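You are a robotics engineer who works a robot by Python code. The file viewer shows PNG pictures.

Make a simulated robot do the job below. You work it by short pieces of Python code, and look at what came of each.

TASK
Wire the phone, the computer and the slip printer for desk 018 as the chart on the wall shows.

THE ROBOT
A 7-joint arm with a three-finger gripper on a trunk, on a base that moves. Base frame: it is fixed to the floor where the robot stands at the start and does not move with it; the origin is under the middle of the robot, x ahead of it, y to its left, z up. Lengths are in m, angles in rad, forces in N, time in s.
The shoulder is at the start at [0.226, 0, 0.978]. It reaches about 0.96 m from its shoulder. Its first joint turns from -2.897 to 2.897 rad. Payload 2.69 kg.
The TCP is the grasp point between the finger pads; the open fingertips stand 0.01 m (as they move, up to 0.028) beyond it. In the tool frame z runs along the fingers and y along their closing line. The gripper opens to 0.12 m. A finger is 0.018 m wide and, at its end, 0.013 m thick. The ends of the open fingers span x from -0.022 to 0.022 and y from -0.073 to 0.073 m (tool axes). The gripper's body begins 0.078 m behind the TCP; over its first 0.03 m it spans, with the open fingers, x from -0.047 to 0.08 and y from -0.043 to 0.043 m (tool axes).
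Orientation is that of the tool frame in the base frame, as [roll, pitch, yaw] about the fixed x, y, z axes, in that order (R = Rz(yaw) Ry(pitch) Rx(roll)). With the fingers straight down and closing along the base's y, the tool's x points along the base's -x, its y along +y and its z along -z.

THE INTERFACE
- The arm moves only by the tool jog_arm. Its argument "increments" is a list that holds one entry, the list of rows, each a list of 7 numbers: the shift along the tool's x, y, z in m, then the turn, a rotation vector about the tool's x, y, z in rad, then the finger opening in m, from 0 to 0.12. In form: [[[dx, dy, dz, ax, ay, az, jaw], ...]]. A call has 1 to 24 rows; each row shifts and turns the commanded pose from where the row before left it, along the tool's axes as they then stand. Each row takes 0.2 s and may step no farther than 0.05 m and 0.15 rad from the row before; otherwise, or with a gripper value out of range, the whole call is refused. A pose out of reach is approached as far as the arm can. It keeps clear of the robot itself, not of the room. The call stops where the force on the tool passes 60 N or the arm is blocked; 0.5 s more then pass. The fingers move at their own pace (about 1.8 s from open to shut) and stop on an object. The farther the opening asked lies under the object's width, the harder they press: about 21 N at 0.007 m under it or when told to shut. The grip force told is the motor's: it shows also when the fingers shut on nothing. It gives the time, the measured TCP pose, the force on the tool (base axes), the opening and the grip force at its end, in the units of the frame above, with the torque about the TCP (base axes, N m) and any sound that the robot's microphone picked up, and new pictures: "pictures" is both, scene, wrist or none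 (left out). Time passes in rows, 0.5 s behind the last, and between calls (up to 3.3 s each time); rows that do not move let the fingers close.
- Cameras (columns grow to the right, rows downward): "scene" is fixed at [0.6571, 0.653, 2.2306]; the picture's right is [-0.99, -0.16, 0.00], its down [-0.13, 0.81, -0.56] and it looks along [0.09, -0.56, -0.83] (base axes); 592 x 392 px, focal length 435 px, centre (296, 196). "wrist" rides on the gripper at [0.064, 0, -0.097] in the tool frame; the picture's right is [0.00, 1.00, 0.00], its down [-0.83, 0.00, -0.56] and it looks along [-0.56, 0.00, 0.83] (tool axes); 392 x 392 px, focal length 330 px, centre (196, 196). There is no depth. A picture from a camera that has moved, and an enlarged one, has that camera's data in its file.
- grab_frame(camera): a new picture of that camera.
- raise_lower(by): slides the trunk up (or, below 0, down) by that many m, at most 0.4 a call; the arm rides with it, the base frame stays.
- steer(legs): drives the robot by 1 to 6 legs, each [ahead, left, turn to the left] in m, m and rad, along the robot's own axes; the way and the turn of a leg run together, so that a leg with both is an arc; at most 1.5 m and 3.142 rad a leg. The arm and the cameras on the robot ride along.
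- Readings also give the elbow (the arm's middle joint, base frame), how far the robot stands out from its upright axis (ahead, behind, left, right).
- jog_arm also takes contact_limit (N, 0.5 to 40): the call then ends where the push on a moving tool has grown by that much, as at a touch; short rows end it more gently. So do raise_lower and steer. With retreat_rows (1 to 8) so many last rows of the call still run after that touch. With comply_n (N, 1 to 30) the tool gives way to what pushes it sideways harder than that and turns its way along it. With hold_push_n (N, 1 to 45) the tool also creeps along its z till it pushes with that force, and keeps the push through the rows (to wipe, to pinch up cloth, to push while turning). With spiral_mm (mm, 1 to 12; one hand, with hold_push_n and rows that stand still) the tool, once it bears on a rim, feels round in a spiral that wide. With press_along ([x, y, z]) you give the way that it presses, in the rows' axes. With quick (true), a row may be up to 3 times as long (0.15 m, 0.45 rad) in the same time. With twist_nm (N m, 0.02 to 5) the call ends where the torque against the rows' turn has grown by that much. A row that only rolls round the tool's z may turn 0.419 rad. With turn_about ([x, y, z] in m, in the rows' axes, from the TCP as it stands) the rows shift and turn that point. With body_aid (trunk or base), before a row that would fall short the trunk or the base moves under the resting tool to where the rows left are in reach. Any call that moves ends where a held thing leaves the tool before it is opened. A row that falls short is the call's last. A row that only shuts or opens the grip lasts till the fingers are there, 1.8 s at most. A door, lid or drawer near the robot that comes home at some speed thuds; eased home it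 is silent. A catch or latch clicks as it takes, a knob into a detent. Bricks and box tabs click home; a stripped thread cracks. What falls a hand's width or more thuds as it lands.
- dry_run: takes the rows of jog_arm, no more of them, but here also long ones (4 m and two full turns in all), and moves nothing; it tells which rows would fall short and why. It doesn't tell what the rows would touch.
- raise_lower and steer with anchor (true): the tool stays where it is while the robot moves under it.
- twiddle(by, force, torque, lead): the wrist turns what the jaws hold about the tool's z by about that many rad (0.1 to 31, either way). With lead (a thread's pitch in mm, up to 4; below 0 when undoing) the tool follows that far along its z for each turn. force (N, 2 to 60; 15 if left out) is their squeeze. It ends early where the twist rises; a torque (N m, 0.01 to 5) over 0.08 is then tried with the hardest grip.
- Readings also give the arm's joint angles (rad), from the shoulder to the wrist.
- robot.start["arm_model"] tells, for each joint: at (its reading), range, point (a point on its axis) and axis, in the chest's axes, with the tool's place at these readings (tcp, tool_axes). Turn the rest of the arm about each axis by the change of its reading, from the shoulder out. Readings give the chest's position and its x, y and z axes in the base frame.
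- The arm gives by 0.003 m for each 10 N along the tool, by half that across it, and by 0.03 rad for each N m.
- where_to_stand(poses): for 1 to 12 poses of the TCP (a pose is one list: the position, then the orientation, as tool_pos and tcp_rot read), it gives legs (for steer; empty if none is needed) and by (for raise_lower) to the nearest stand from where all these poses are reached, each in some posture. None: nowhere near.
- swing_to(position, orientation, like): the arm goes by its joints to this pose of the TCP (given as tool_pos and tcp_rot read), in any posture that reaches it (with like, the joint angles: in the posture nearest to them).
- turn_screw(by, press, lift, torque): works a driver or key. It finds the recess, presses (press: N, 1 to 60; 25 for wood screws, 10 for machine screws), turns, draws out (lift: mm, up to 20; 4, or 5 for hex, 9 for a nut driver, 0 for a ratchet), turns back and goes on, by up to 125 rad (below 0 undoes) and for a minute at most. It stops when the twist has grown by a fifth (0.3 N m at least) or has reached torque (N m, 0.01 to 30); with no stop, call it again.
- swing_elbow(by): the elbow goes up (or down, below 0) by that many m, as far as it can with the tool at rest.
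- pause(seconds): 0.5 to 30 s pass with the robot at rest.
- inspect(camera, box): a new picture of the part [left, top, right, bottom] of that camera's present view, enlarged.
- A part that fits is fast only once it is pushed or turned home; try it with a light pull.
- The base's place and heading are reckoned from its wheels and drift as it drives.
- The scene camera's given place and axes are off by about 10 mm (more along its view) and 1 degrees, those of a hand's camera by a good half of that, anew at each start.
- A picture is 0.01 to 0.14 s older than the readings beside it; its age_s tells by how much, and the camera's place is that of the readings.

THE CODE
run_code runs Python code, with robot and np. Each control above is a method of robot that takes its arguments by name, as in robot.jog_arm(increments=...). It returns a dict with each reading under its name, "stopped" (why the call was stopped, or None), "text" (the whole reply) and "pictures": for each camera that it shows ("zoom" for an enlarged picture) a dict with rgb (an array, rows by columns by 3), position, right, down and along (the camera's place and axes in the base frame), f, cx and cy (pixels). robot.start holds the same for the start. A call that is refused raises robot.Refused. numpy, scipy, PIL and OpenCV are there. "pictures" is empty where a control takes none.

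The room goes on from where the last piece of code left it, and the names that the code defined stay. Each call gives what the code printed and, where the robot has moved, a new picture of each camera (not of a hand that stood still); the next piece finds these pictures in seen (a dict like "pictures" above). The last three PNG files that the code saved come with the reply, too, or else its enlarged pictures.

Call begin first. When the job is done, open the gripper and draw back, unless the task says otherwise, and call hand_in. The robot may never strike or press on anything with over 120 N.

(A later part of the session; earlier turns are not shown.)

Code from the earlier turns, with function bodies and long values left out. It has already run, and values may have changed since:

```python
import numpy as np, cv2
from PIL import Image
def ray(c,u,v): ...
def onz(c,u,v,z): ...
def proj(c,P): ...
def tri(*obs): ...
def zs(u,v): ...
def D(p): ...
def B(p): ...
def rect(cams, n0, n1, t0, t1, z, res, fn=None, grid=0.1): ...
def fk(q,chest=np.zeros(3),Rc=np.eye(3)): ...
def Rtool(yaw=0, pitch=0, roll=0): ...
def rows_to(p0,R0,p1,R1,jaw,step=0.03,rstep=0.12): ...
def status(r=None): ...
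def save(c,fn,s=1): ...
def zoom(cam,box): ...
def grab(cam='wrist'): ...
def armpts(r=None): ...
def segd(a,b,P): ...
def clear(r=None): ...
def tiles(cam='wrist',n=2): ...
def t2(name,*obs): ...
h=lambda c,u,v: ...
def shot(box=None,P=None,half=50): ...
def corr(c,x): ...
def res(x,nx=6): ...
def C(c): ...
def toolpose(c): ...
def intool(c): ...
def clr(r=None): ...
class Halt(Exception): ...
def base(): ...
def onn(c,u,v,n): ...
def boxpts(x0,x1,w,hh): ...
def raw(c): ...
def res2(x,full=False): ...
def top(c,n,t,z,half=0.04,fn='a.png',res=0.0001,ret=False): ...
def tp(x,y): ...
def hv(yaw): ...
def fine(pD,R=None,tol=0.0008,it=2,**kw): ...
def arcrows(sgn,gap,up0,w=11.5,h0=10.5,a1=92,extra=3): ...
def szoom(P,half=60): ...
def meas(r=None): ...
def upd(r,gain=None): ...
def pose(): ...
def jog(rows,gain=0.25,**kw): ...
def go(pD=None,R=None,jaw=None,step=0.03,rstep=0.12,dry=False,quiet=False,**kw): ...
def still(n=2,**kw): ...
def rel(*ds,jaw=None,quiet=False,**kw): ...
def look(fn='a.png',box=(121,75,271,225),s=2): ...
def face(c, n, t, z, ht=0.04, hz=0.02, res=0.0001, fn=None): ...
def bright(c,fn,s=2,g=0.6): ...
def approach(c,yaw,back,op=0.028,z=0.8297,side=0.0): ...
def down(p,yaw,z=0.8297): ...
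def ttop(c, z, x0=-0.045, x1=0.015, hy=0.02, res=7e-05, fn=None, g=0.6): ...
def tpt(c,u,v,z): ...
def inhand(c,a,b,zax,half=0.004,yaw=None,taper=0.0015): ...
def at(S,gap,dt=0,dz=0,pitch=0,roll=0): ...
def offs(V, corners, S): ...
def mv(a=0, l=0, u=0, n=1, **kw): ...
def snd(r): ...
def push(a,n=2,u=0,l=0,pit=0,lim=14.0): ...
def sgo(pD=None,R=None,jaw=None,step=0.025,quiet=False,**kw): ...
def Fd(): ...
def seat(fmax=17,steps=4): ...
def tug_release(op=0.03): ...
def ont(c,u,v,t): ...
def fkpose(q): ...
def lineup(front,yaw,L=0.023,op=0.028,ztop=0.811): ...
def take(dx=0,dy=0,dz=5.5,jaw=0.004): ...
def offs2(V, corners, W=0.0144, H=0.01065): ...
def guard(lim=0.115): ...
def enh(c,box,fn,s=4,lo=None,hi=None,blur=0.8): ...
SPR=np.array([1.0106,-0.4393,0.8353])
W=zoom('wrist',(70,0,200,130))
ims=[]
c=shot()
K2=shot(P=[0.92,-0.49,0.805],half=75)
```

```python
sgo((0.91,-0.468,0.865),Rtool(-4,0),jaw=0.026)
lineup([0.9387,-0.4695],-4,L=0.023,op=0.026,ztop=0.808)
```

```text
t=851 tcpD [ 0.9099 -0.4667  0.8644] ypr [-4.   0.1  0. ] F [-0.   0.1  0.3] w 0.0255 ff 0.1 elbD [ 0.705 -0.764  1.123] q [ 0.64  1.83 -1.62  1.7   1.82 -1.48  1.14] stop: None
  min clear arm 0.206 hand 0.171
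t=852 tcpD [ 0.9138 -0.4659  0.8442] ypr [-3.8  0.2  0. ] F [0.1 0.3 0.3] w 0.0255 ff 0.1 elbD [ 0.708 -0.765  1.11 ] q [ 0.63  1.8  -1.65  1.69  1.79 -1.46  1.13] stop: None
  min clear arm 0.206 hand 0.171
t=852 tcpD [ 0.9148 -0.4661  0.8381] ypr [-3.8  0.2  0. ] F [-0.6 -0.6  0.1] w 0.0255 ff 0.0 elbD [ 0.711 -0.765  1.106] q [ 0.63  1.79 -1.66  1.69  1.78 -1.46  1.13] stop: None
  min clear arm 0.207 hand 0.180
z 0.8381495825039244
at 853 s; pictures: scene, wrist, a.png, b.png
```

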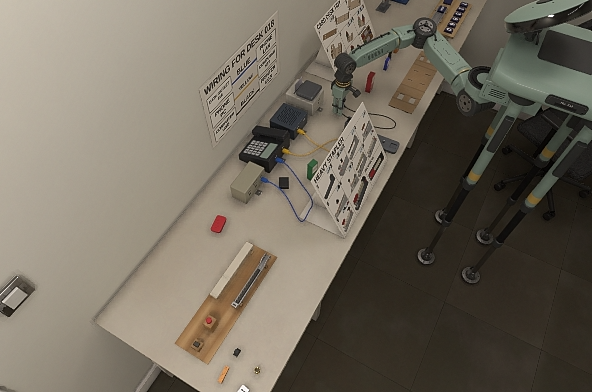

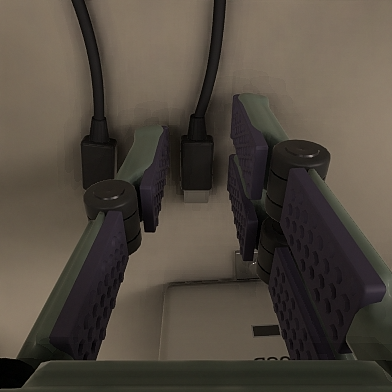

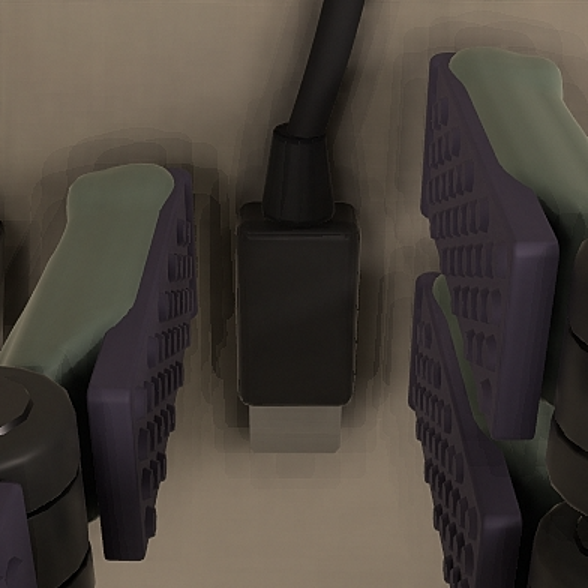

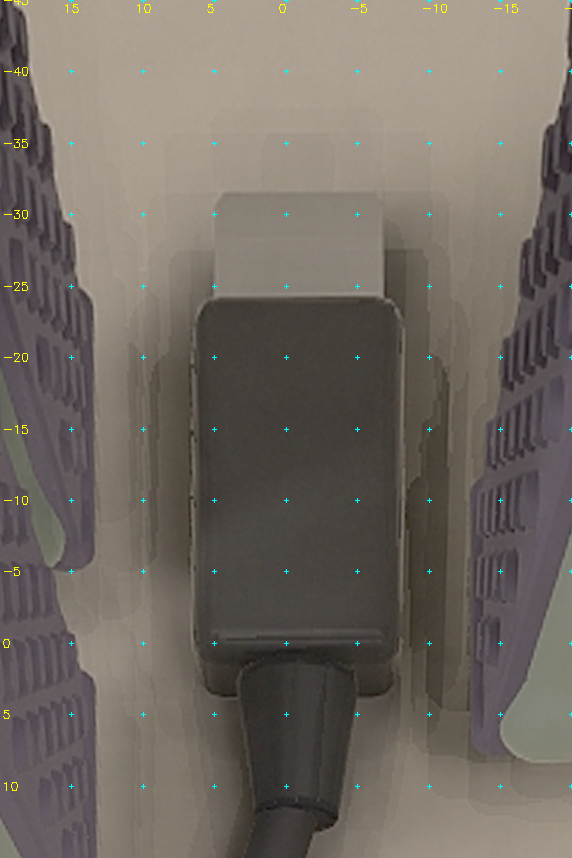

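```python
rel((-1.2,-0.8,4),quiet=True)
rel((0,0,2.5),(0,0,2),(0,0,2),(0,0,1),contact_limit=3.0)
rel((0,0,-0.5),quiet=True)
rel((0,0,0),jaw=0.004,quiet=True);still(3);status()
zg=(D(toolpose(grab())[0])[2]+D(pose()[0])[2])/2;print('zg',zg)
G0=zoom('wrist',(156,135,244,223));bright(G0,'b.png',1.5)
p=D(pose()[0]);sgo(p+[0.005,0,0.02],None,step=0.008)
sgo([0.94,-0.45,0.862],Rtool(1),step=0.01);still(2)
G=zoom('wrist',(156,135,244,223));bright(G,'a.png',2)
```

```text
t=855 tcpD [ 0.9183 -0.4686  0.8284] ypr [-3.9  0.3  0.1] F [-0.  -0.5  0.3] w 0.0255 ff 0.0 elbD [ 0.71  -0.766  1.102] q [ 0.63  1.78 -1.67  1.69  1.76 -1.45  1.13] stop: stopped in row 4: the force on the tool changed by as much as was asked; the commanded pose now lies on the row's line, as far along as the tool got
t=856 tcpD [ 0.9183 -0.4686  0.8284] ypr [-3.9  0.3  0.1] F [-0.1  0.7  0.6] w 0.015 ff 20.8 elbD [ 0.71  -0.766  1.102] q [ 0.63  1.78 -1.67  1.69  1.76 -1.45  1.13] stop: None
zg 0.8293102905864256
t=858 tcpD [ 0.9212 -0.469   0.8476] ypr [-3.9  0.3  0.1] F [ 0.1 -1.  -0.6] w 0.015 ff 20.7 elbD [ 0.714 -0.762  1.107] q [ 0.63  1.79 -1.64  1.67  1.78 -1.48  1.12] stop: None
  min clear arm 0.211 hand 0.185
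t=859 tcpD [ 0.9382 -0.4508  0.8615] ypr [ 0.9 -0.3 -0.1] F [ 0.1 -0.8  0.1] w 0.015 ff 21.4 elbD [ 0.723 -0.741  1.109] q [ 0.55  1.79 -1.62  1.56  1.79 -1.52  1.01] stop: None
  min clear arm 0.214 hand 0.182
at 859 s; pictures: scene, wrist, b.png, a.png
```

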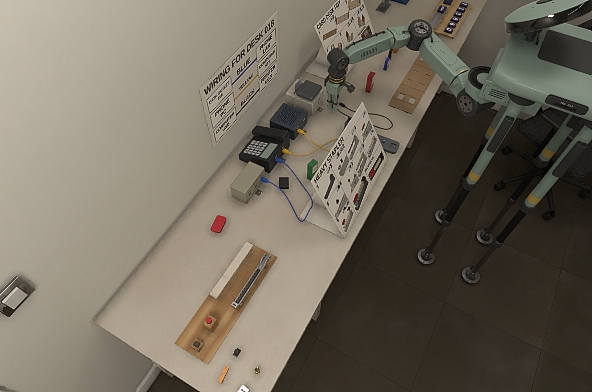

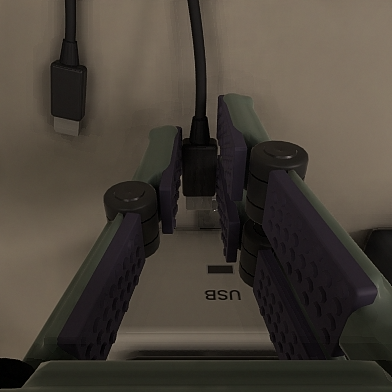

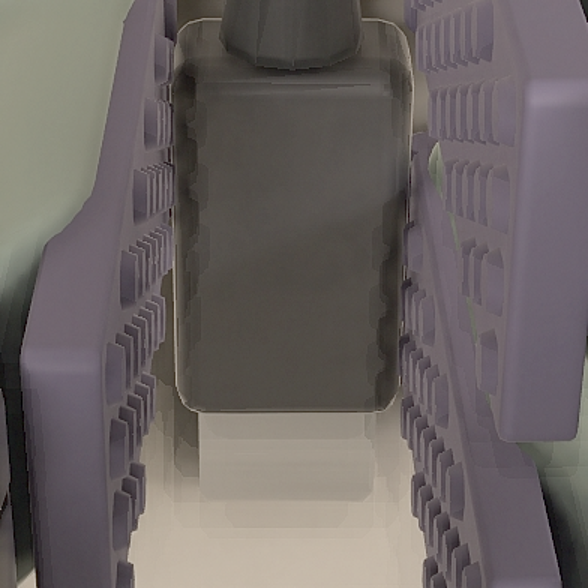

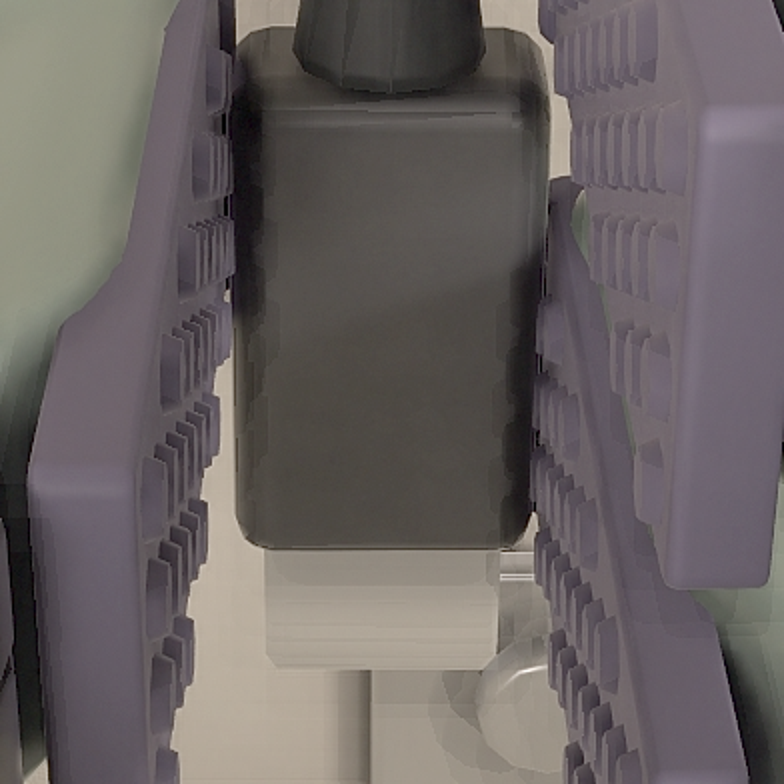

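```python
TIP,YH=inhand(G,(267/2,655/2),(498/2,657/2),zax=0.0248,half=0.00225)
print(tpt(G,273/2,667/2,0.0248-0.001)*1000,tpt(G,492/2,669/2,0.0248-0.001)*1000, tpt(G,383/2,549/2,0.0248-0.004)*1000)
p,R=at(SPR-[0.003,0,0],0.009);print(p)
sgo(p+[-0.004,0,0.003],R,step=0.01);sgo(p,R,step=0.005);still(3)
V=zoom('wrist',(156,175,236,255));bright(V,'a.png',2)
```

```text
nose edge mid [-29.8324   0.3277  22.55  ] width 12.01339587288319 yaw -0.22683514728653048
[-31.5002  -5.4098  23.8   ] [-31.5531   6.127   23.8   ] [-21.9353   0.2401  20.8   ]
[ 0.9673 -0.4405  0.8601]
t=860 tcpD [ 0.9641 -0.4409  0.8614] ypr [ 0.8 -0.3 -0.1] F [-0.7 -0.4 -0.7] w 0.015 ff 21.0 elbD [ 0.737 -0.72   1.103] q [ 0.48  1.78 -1.64  1.44  1.8  -1.53  0.95] stop: None
  min clear arm 0.218 hand 0.182
t=861 tcpD [ 0.9687 -0.4419  0.86  ] ypr [ 1.5 -0.3 -0.2] F [-0.2  0.2 -0.1] w 0.015 ff 20.9 elbD [ 0.732 -0.715  1.104] q [ 0.48  1.78 -1.65  1.42  1.79 -1.53  0.93] stop: None
  min clear arm 0.231 hand 0.192
at 861 s; pictures: scene, wrist, a.png
```

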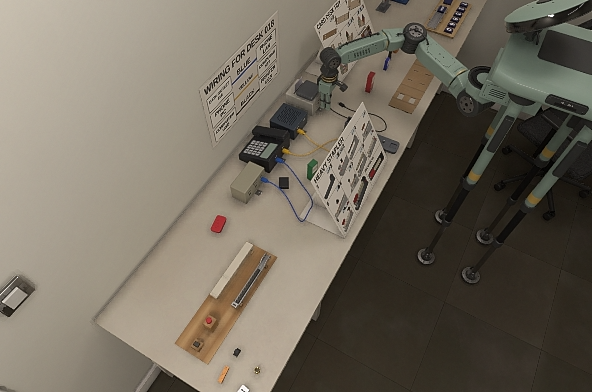

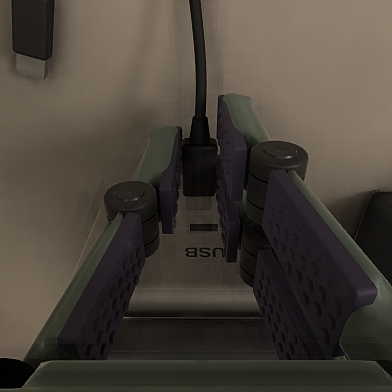

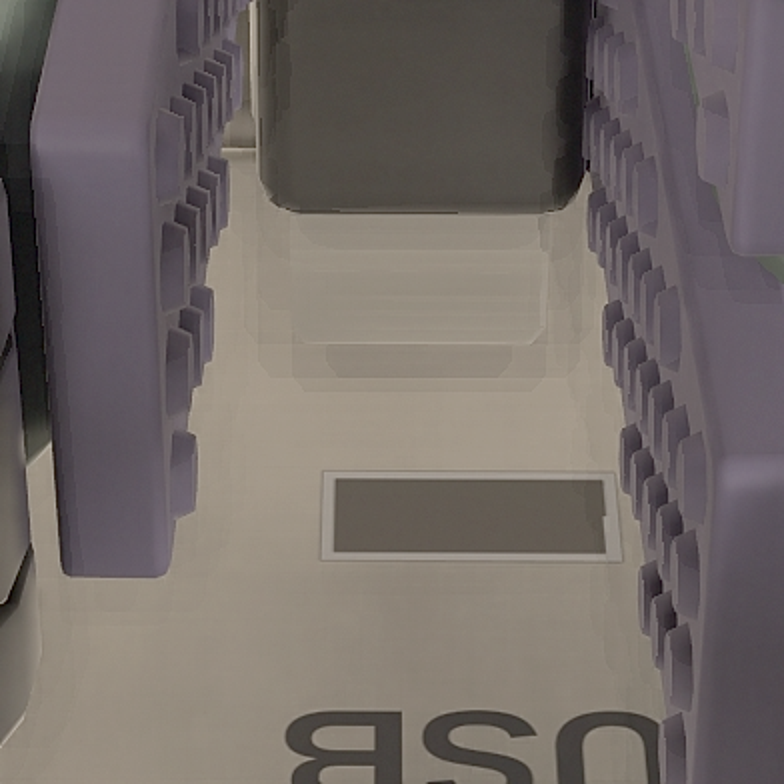

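```python
TIP[0]=-0.0316
o=offs2(V,np.array([(322,471),(616,471),(623,562),(319,561)])/2,W=0.0149,H=0.00715)
mv(o[0]-3,o[1],o[2],n=2);still(3)
V=zoom('wrist',(161,175,241,255));bright(V,'a.png',2,0.9)
```

```text
by size: ahead 10.9 left 2.7 up 0.6  rms 0.49 socket at [ 1.01   -0.4369  0.8358]
t=862 tcpD [ 0.9759 -0.4376  0.8596] ypr [ 1.4 -0.3 -0.2] F [-0.8  0.4  0. ] w 0.015 ff 21.0 elbD [ 0.735 -0.708  1.103] q [ 0.45  1.77 -1.65  1.38  1.79 -1.54  0.92] stop: None
at 863 s; pictures: scene, wrist, a.png
```

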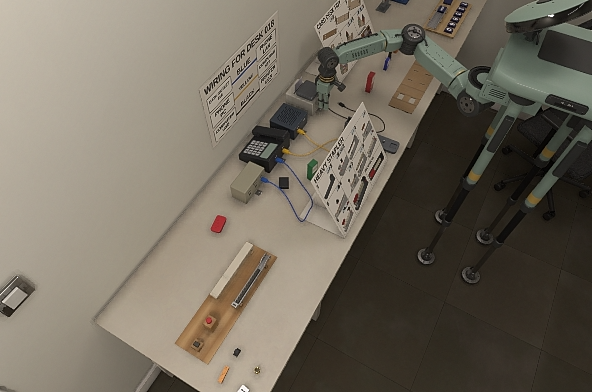

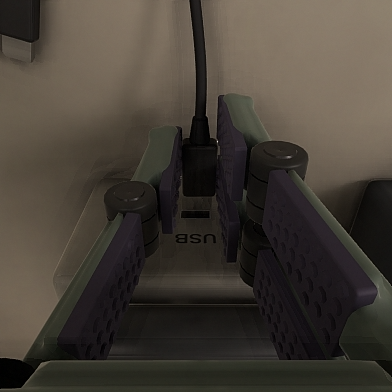

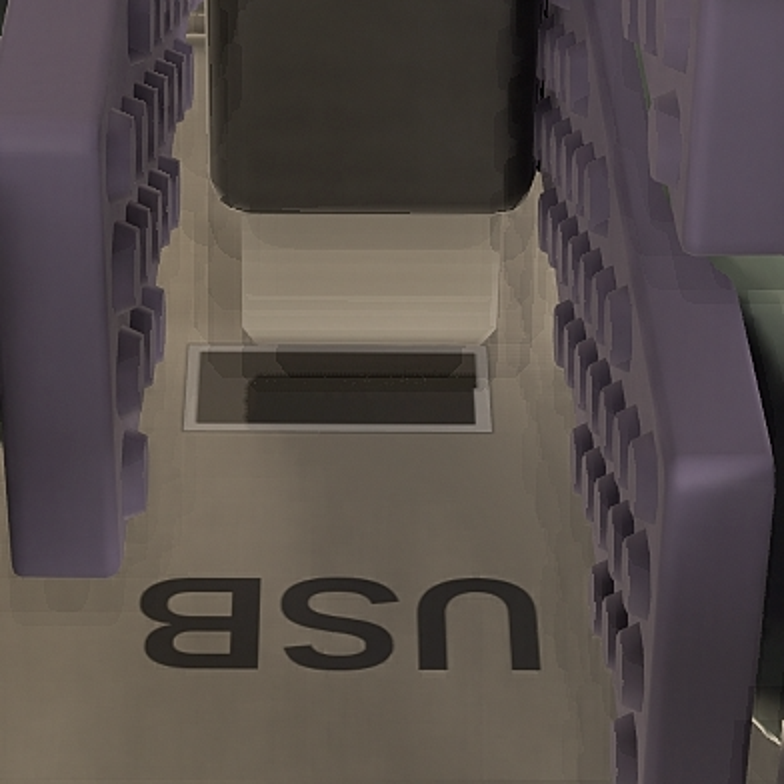

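```python
o=offs2(V,np.array([(188,344),(487,345),(493,433),(184,431)])/2,W=0.0149,H=0.00715)
mv(o[0]-2.2,o[1]*0.8,o[2],n=1);still(3)
V=zoom('wrist',(161,175,241,255));bright(V,'a.png',2,0.9)
```

```text
by size: ahead 4.0 left -1.5 up -0.8  rms 0.42 socket at [ 1.0111 -0.4384  0.8347]
t=863 tcpD [ 0.9773 -0.4389  0.8601] ypr [ 1.5 -0.3 -0.2] F [ 0.1  0.4 -0.6] w 0.015 ff 20.9 elbD [ 0.738 -0.708  1.103] q [ 0.45  1.77 -1.65  1.38  1.78 -1.54  0.91] stop: None
at 864 s; pictures: scene, wrist, a.png
```

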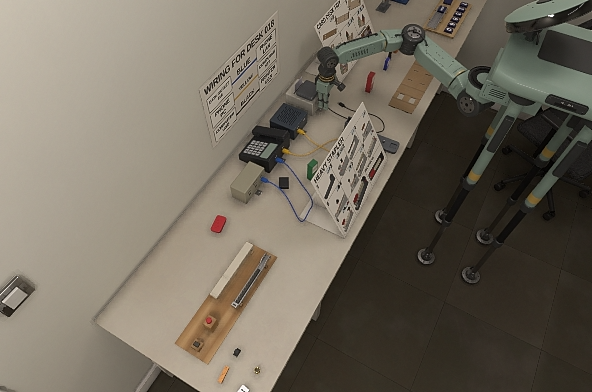

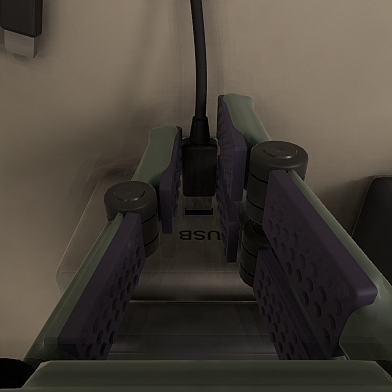

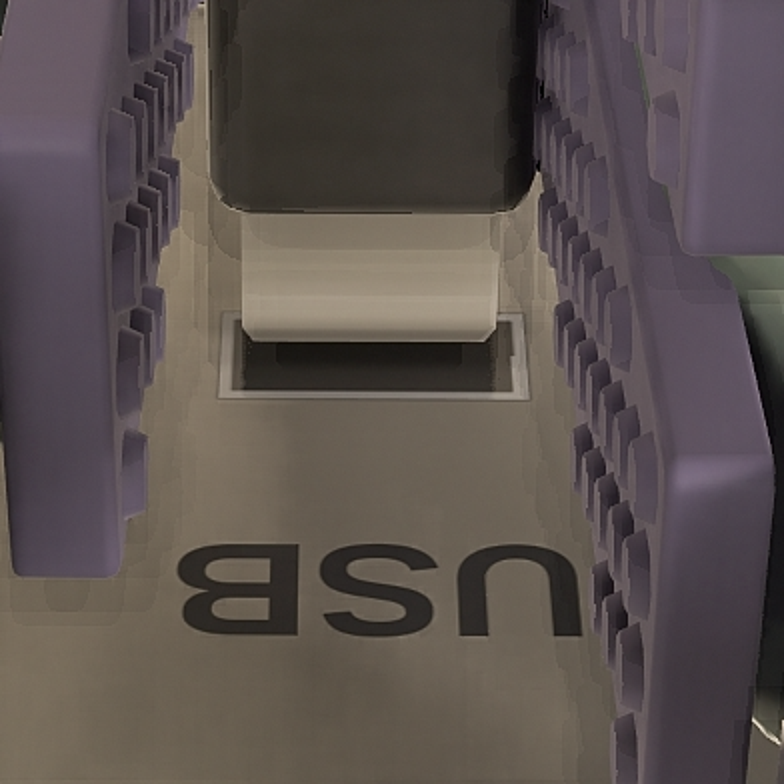

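```python
o=offs2(V,np.array([(222,312),(524,313),(530,401),(218,399)])/2,W=0.0149,H=0.00715)
r=push(5.5,n=3,lim=8,u=float(np.clip(o[2]*0.5,-0.5,0.5)));still(2);print(Fd())
V=zoom('wrist',(161,170,241,250));bright(V,'a.png',2,0.9)
```

```text
by size: ahead 1.7 left 0.2 up -0.4  rms 0.40 socket at [ 1.0106 -0.4378  0.8344]
t=865 tcpD [ 0.9804 -0.4385  0.8603] ypr [ 1.4 -0.5 -0. ] F [-4.5 -0.8  1.2] w 0.015 ff 20.9 elbD [ 0.741 -0.704  1.1  ] q [ 0.44  1.77 -1.65  1.35  1.79 -1.55  0.9 ] stop: None
axis-to-sign: upper 0.362 fore 0.241 hand 0.248 cam 0.205
torque [0.0, 0.03, -0.02]
[-5.0626 -1.0102  1.3   ]
at 866 s; pictures: scene, wrist, a.png
```

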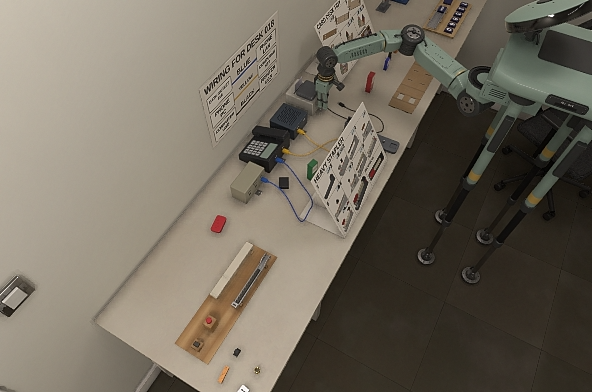

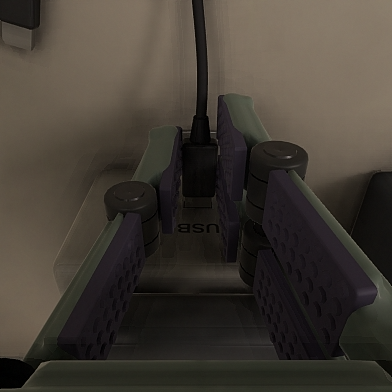

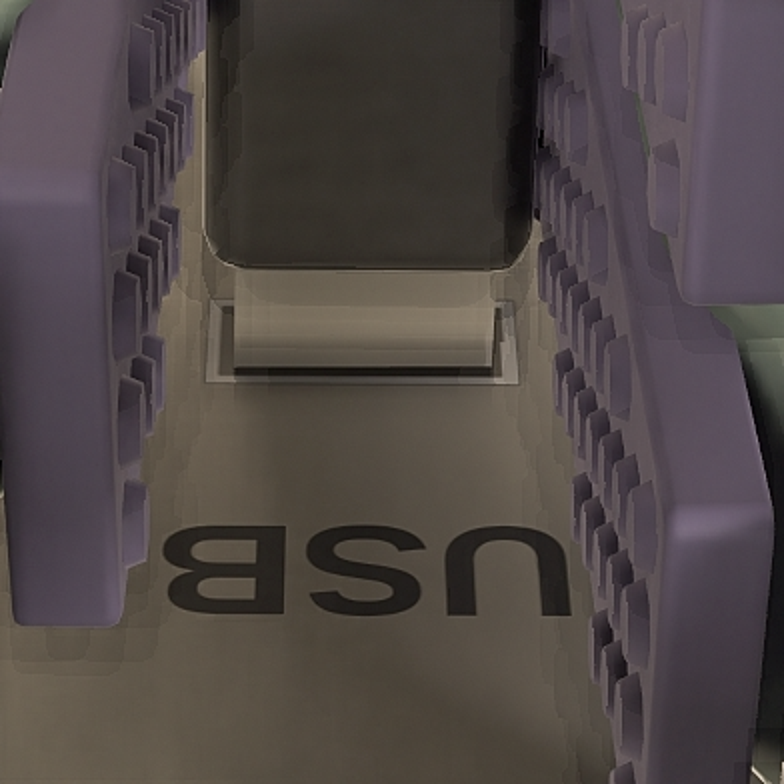

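```python
ims=[]
for k in range(3):
    F=Fd();r=push(3.0,n=2,l=float(np.clip(F[1]*0.12,-0.5,0.5)),u=float(np.clip(F[2]*0.12,-0.5,0.5)),pit=0.15,lim=10);guard(0.125)
    V=zoom('wrist',(161,165,241,245));ims.append(np.clip((V['rgb']/255.)**0.6*255,0,255).astype(np.uint8))
    if -Fd()[0]>15 or 'heard' in r['text']: break
Image.fromarray(np.hstack(ims)).save('a.png')
```

```text
t=866 tcpD [ 0.9806 -0.4381  0.8618] ypr [ 1.5 -0.2 -0.3] F [-9.1  0.3  2.3] w 0.015 ff 21.3 elbD [ 0.74  -0.705  1.1  ] q [ 0.44  1.77 -1.65  1.35  1.78 -1.55  0.9 ] stop: None
axis-to-sign: upper 0.361 fore 0.240 hand 0.247 cam 0.205
torque [0.08, 0.16, 0.01]
t=868 tcpD [ 0.9849 -0.4384  0.8612] ypr [ 1.5 -0.4 -0.3] F [-10.5  -0.6   2.7] w 0.015 ff 21.0 elbD [ 0.716 -0.651  1.203] q [ 0.3   2.12 -2.19  1.33  2.3  -1.22  0.71] stop: None
axis-to-sign: upper 0.346 fore 0.234 hand 0.251 cam 0.208
SOUND ['heard: snap']
torque [0.07, 0.19, 0.01]
at 868 s; pictures: scene, wrist, a.png
```

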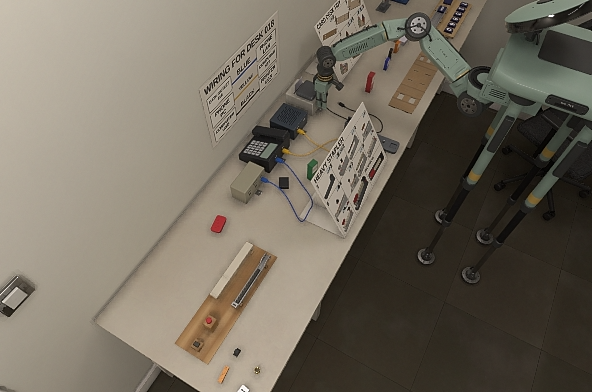

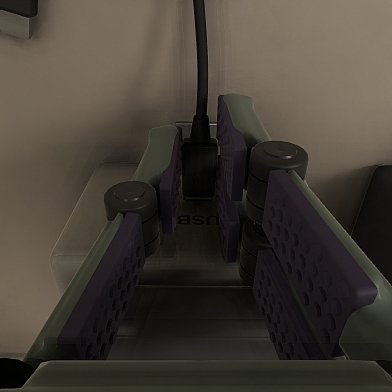

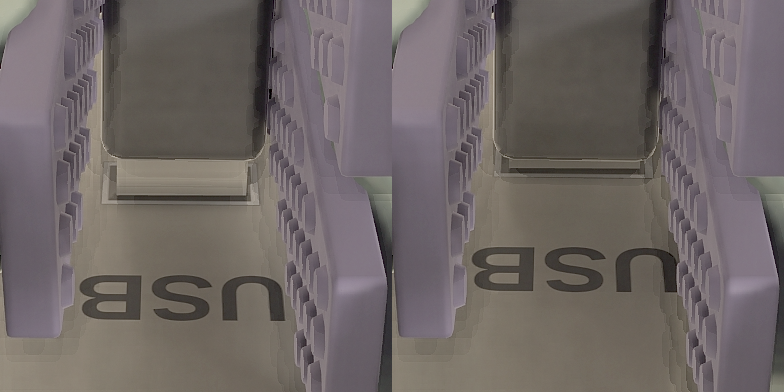

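```python
for k in range(2):
    F=Fd();r=push(2.0,n=2,l=float(np.clip(F[1]*0.12,-0.5,0.5)),u=float(np.clip(F[2]*0.12,-0.5,0.5)),pit=0.15,lim=10)
    if -Fd()[0]>14: break
V=zoom('wrist',(161,165,241,245));bright(V,'c.png',1.5)
tug_release()
```

```text
t=869 tcpD [ 0.9862 -0.4382  0.8606] ypr [ 1.5 -0.5 -0.3] F [-12.7  -0.3   1.1] w 0.015 ff 20.8 elbD [ 0.718 -0.658  1.192] q [ 0.32  2.08 -2.13  1.32  2.24 -1.25  0.74] stop: None
axis-to-sign: upper 0.348 fore 0.236 hand 0.253 cam 0.209
torque [0.08, 0.16, 0.02]
t=870 tcpD [ 0.9862 -0.438   0.8606] ypr [ 1.1 -0.2 -0.5] F [-16.1  -1.5  -0.3] w 0.015 ff 20.6 elbD [ 0.722 -0.666  1.178] q [ 0.34  2.05 -2.05  1.32  2.17 -1.29  0.77] stop: None
axis-to-sign: upper 0.351 fore 0.236 hand 0.251 cam 0.208
torque [0.1, 0.25, 0.01]
F [-10.3022  -0.3807   0.4   ] [ 0.9861 -0.438   0.8605]
F [-4.8253 -0.4967  1.4   ] [ 0.9859 -0.4381  0.8602]
F [3.8779 2.4923 0.3   ] [ 0.9863 -0.4374  0.8596]
t=876 tcpD [ 0.9764 -0.4383  0.8912] ypr [ 1.3  0.9 -0.1] F [-0.8  0.2  0.9] w 0.0299 ff 0.0 elbD [ 0.725 -0.698  1.157] q [ 0.44  1.96 -1.79  1.38  1.98 -1.44  0.87] stop: None
at 875 s; pictures: scene, wrist, c.png, a.png, b.png
```

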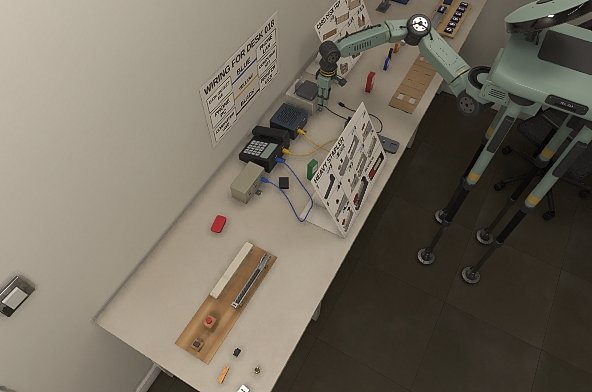

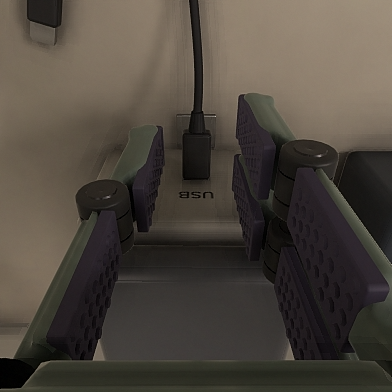

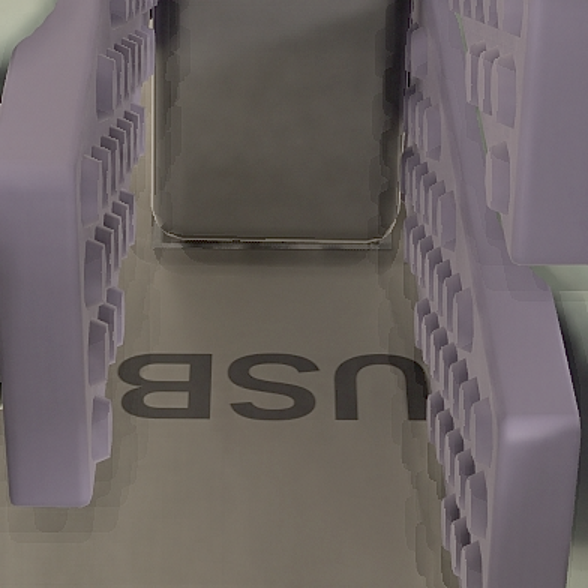

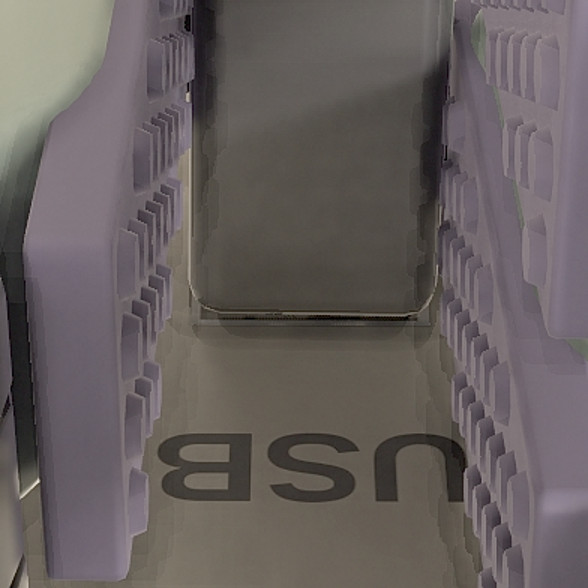

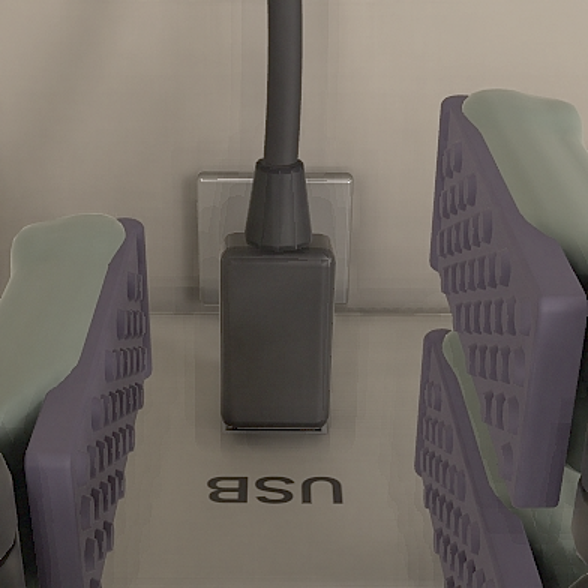

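```python
sgo((0.95,-0.45,0.90),Rtool(0,0))
sgo((0.905,-0.51,0.875),Rtool(-8,0),jaw=0.04)
c=shot();save(c,'a.png',2)
K3=shot(P=[0.925,-0.515,0.805],half=60)
top(C(K3),0.925,-0.515,0.808,half=0.035,fn='b.png',res=0.0001)
```

```text
t=876 tcpD [ 0.9488 -0.4498  0.898 ] ypr [-0.2  0.3 -0. ] F [ 0.   0.2 -0.8] w 0.0299 ff 0.0 elbD [ 0.715 -0.73   1.147] q [ 0.53  1.92 -1.68  1.51  1.92 -1.48  0.97] stop: None
  min clear arm 0.233 hand 0.175
t=878 tcpD [ 0.9041 -0.5084  0.8741] ypr [-8.  -0.1 -0.1] F [ 0.1  0.1 -0.5] w 0.0398 ff 0.0 elbD [ 0.684 -0.796  1.132] q [ 0.74  1.87 -1.62  1.74  1.86 -1.48  1.14] stop: None
  min clear arm 0.233 hand 0.175
at 878 s; pictures: scene, wrist, a.png, b.png
```

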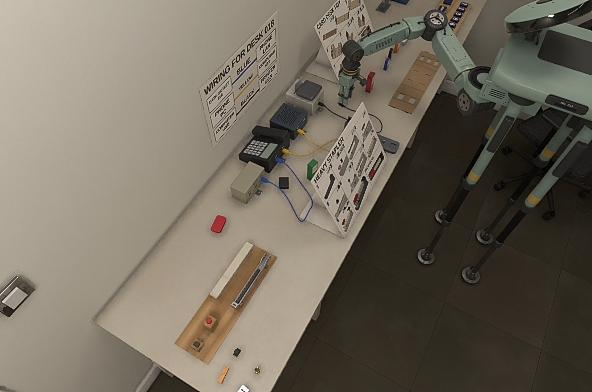

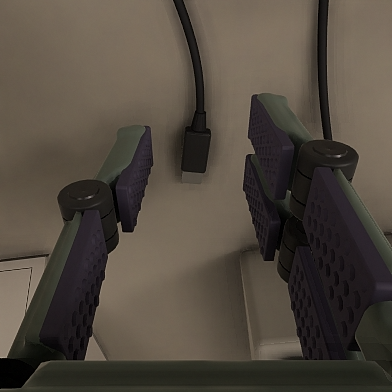

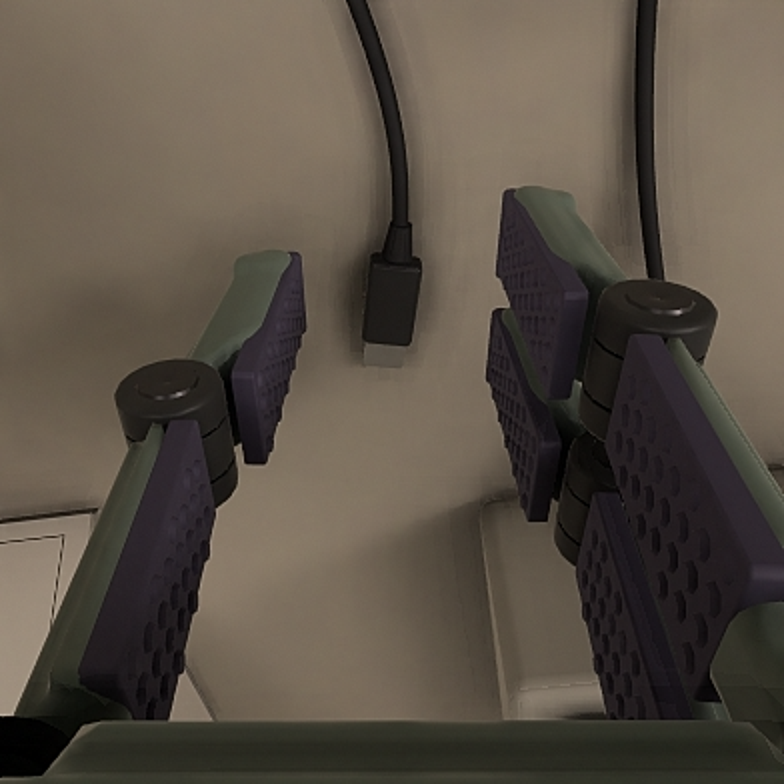

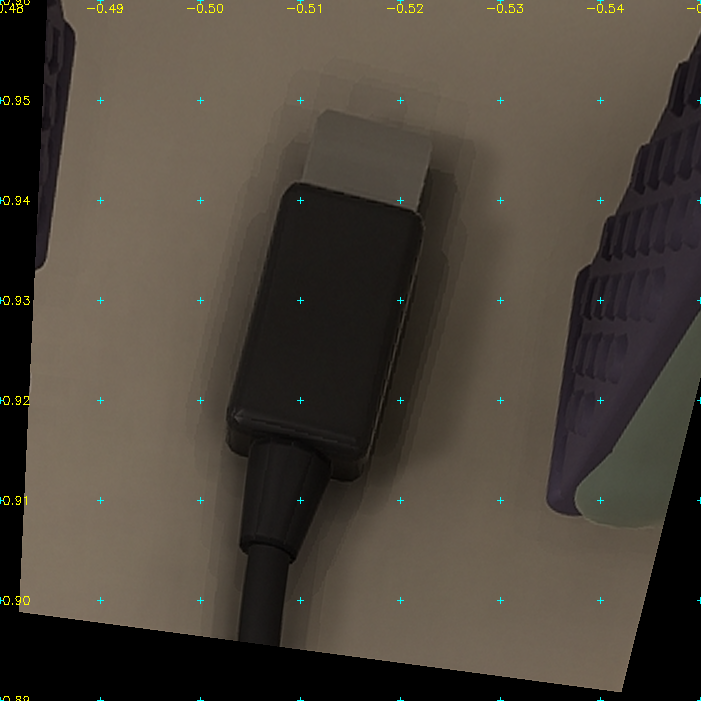

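```python
lineup([0.9405,-0.5157],-13,L=0.0235,op=0.026,ztop=0.808)
```

```text
t=879 tcpD [ 0.9177 -0.512   0.846 ] ypr [-13.2  -0.2  -0.2] F [ 0.3 -0.4  0.7] w 0.0261 ff 0.1 elbD [ 0.693 -0.789  1.116] q [ 0.72  1.83 -1.66  1.7   1.81 -1.45  1.21] stop: None
  min clear arm 0.237 hand 0.198
t=880 tcpD [ 0.9201 -0.5119  0.8362] ypr [-13.1  -0.1  -0.2] F [ 0.4 -0.4  0.4] w 0.0261 ff 0.1 elbD [ 0.692 -0.79   1.114] q [ 0.72  1.82 -1.69  1.71  1.8  -1.43  1.21] stop: None
  min clear arm 0.242 hand 0.207
z 0.8372080388073622
at 881 s; pictures: scene, wrist, a.png, b.png
```

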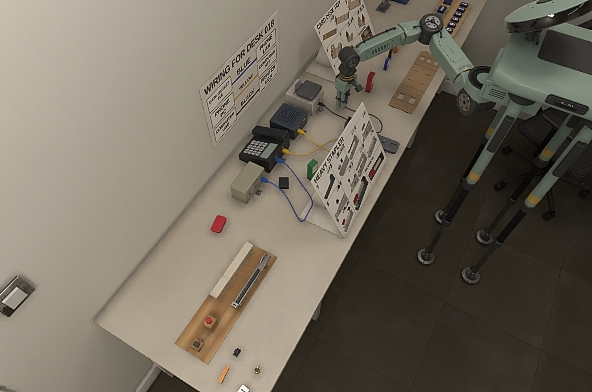

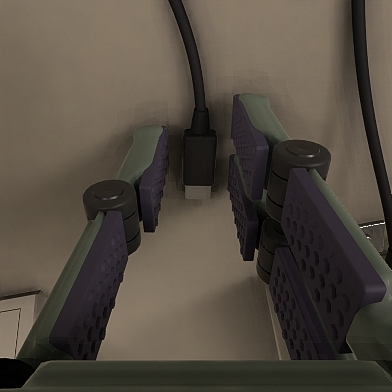

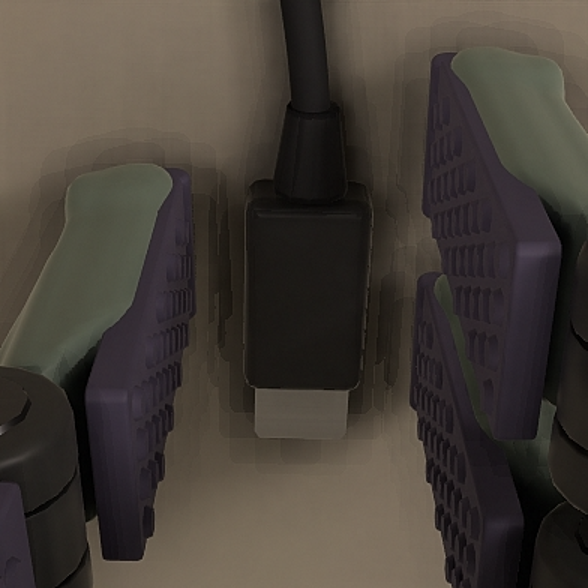

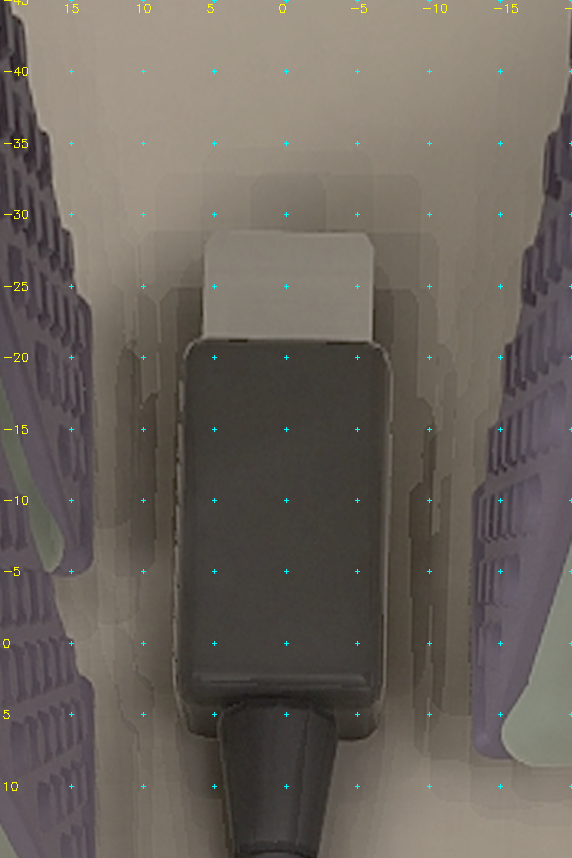

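```python
rel((2.5,0,3),quiet=True)
rel((0,0,2.5),(0,0,2),(0,0,1.5),(0,0,1),contact_limit=3.0)
rel((0,0,-0.5),quiet=True)
rel((0,0,0),jaw=0.004,quiet=True);still(3);status()
zg=(D(toolpose(grab())[0])[2]+D(pose()[0])[2])/2;print('zg',zg)
p=D(pose()[0]);sgo(p+[0.004,0,0.025],None,step=0.008)
G=zoom('wrist',(156,135,244,223));bright(G,'a.png',2)
sgo([0.94,-0.49,0.882],Rtool(0),step=0.012)
sgo([0.95,-0.40,0.882],Rtool(10),step=0.012)
V=szoom([0.86,-0.45,0.82],45);save(V,'b.png',1.5)
```

```text
t=882 tcpD [ 0.9153 -0.5103  0.8287] ypr [-13.1  -0.1  -0.1] F [-0.3 -0.3  1.3] w 0.0261 ff 0.0 elbD [ 0.691 -0.792  1.11 ] q [ 0.72  1.81 -1.7   1.72  1.79 -1.42  1.23] stop: None
t=884 tcpD [ 0.9159 -0.5103  0.8274] ypr [-13.1  -0.1  -0.1] F [-0.9 -0.   0. ] w 0.0154 ff 21.2 elbD [ 0.691 -0.794  1.112] q [ 0.72  1.81 -1.7   1.72  1.79 -1.42  1.23] stop: None
zg 0.8278576851681858
t=885 tcpD [ 0.9205 -0.5115  0.8538] ypr [-13.2  -0.    0. ] F [-0.4 -0.3 -0.3] w 0.0154 ff 20.7 elbD [ 0.69  -0.788  1.123] q [ 0.72  1.84 -1.66  1.7   1.83 -1.45  1.2 ] stop: None
  min clear arm 0.240 hand 0.206
t=886 tcpD [ 0.94   -0.4876  0.8836] ypr [ 0.1 -0.1  0.2] F [ 1.1 -0.3 -1.2] w 0.0154 ff 20.7 elbD [ 0.703 -0.761  1.13 ] q [ 0.64  1.86 -1.63  1.58  1.86 -1.51  0.95] stop: None
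  min clear arm 0.244 hand 0.204
t=889 tcpD [ 0.9489 -0.4007  0.8814] ypr [10.1 -0.  -0.1] F [ 0.1 -0.2  1.3] w 0.0154 ff 21.3 elbD [ 0.735 -0.694  1.116] q [ 0.42  1.82 -1.63  1.44  1.83 -1.54  0.86] stop: None
  min clear arm 0.202 hand 0.159
at 889 s; pictures: scene, wrist, a.png, b.png
```

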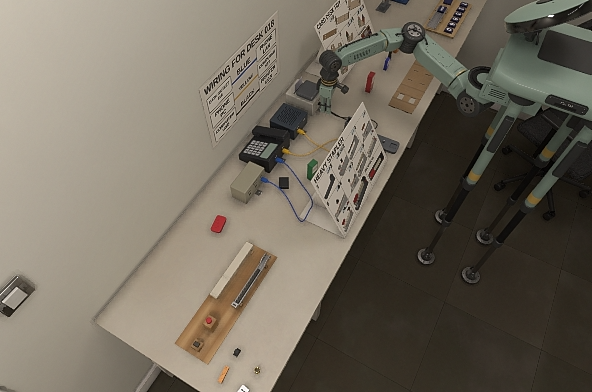

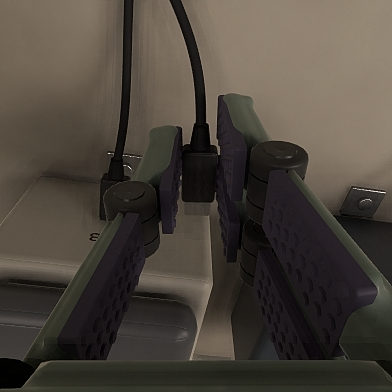

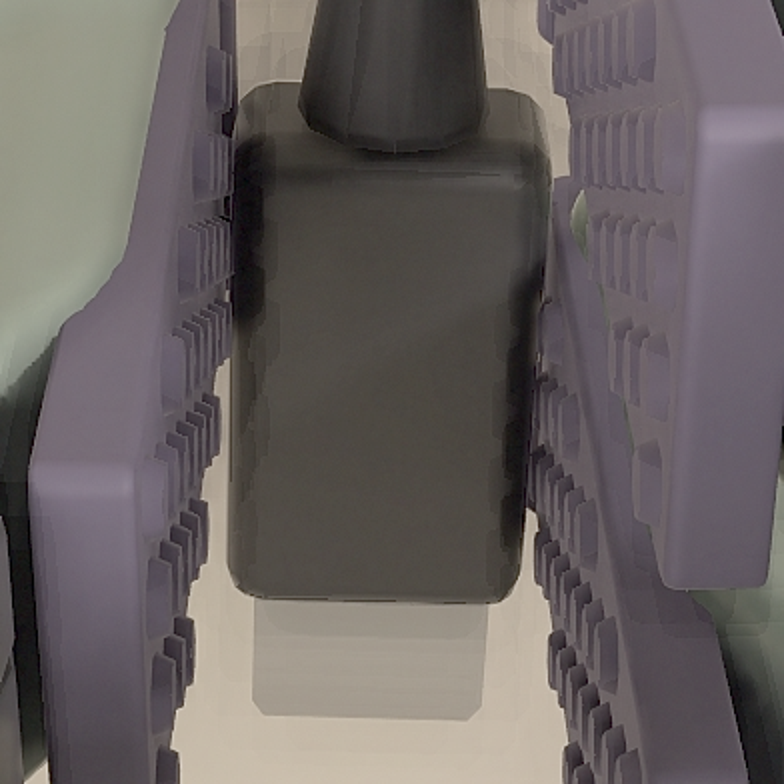

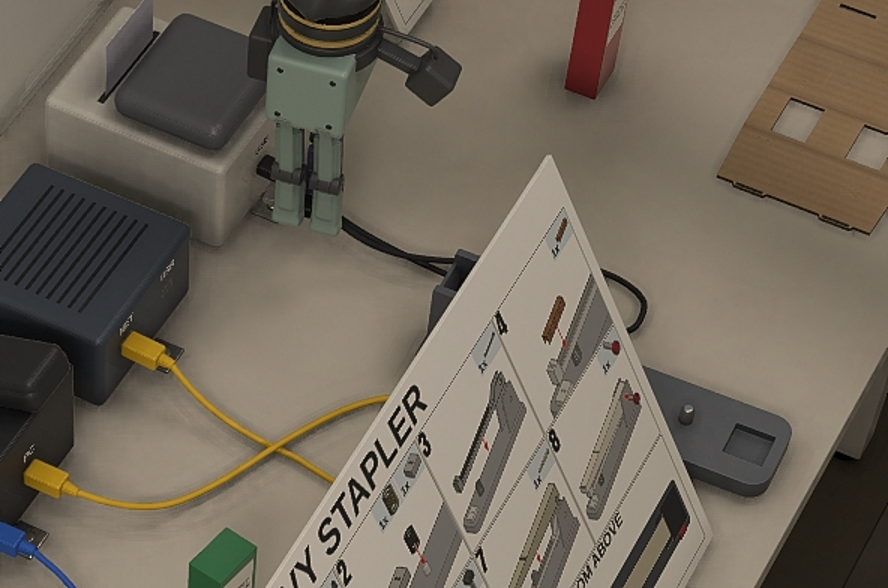

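```python
sgo([0.953,-0.35,0.875],Rtool(8),step=0.01)
sgo([0.953,-0.308,0.865],Rtool(2.5),step=0.01);still(3);print(Fd())
G=zoom('wrist',(156,135,244,223));bright(G,'a.png',2)
V=szoom([0.86,-0.45,0.82],45);save(V,'b.png',1.5)
```

```text
t=890 tcpD [ 0.953  -0.3494  0.8722] ypr [8.1 0.1 0. ] F [ 0.  -0.1 -0.2] w 0.0154 ff 20.4 elbD [ 0.749 -0.65   1.109] q [ 0.28  1.8  -1.66  1.35  1.81 -1.54  0.93] stop: None
  min clear arm 0.176 hand 0.143
t=891 tcpD [ 0.9526 -0.3092  0.8639] ypr [ 2.5 -0.1 -0. ] F [0.1 0.  0.3] w 0.0154 ff 20.4 elbD [ 0.758 -0.614  1.105] q [ 0.18  1.79 -1.68  1.25  1.81 -1.54  1.04] stop: None
  min clear arm 0.155 hand 0.142
[-1.0917 -0.5082  1.    ]
at 892 s; pictures: scene, wrist, a.png, b.png
```

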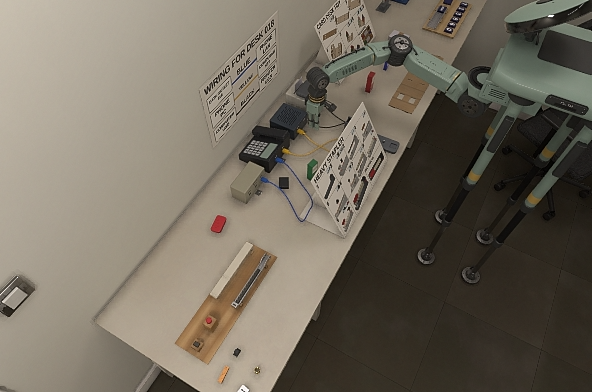

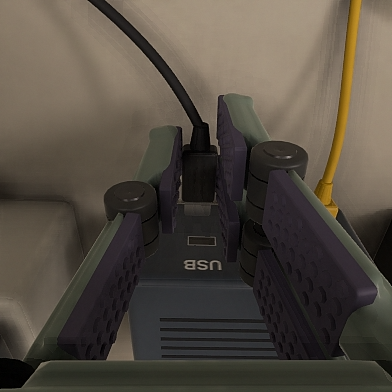

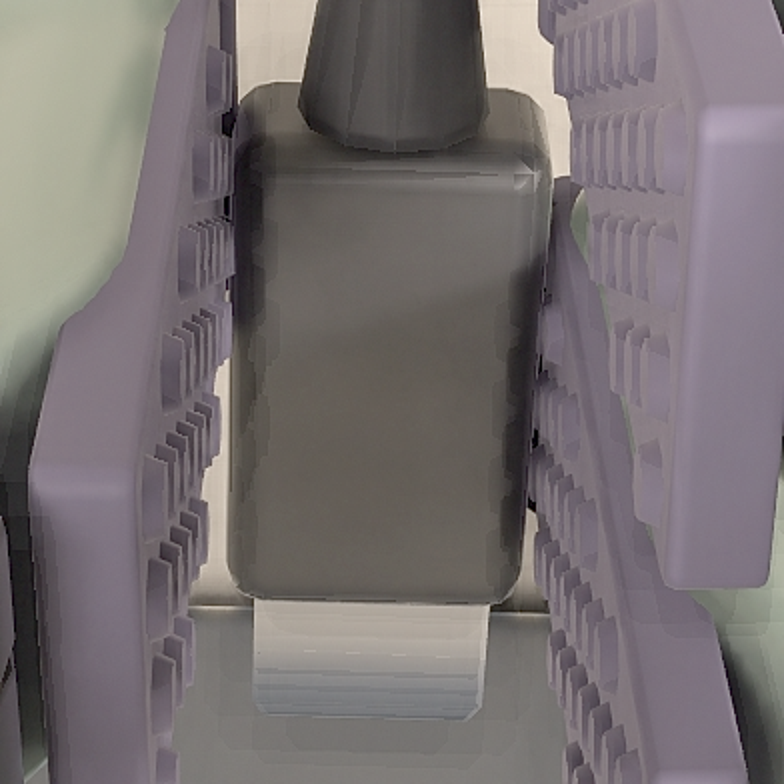

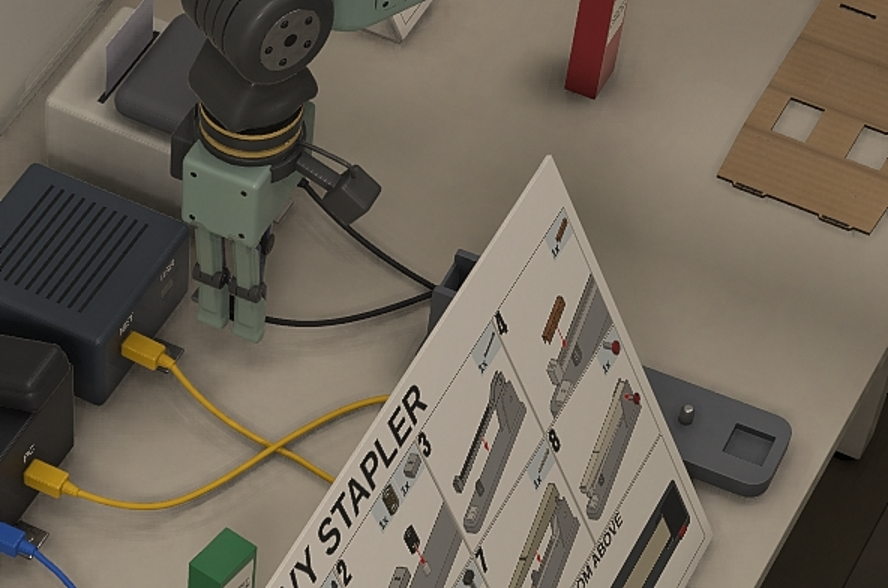

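```python
TIP,YH=inhand(G,(254/2,703/2),(483/2,708/2),zax=0.0238,half=0.00225,taper=0.0017)
a_=tpt(G,243/2,180/2,0.0238-0.004);b_=tpt(G,238/2,580/2,0.0238-0.004);a2=tpt(G,545/2,186/2,0.0238-0.004);b2=tpt(G,516/2,586/2,0.0238-0.004)
print((b_+b2-a_-a2)/2*1000)
p,R=at([1.0075,-0.3075,0.836],0.008);print(p)
sgo(p,R,step=0.005);still(3)
V=zoom('wrist',(158,175,238,255));bright(V,'a.png',2,0.8)
```

```text
nose edge mid [-32.3032  -0.3786  21.55  ] width 11.95583872733282 yaw -1.179693883254714
[-22.2712  -0.5278   0.    ]
[ 0.9655 -0.3086  0.8598]
t=894 tcpD [ 0.9658 -0.3091  0.8606] ypr [2.1 0.3 0.1] F [ 0.2 -0.3  0. ] w 0.0154 ff 20.4 elbD [ 0.712 -0.542  1.207] q [-0.07  2.16 -2.43  1.2   2.51 -1.17  0.77] stop: None
  min clear arm 0.154 hand 0.142
at 895 s; pictures: scene, wrist, a.png
```

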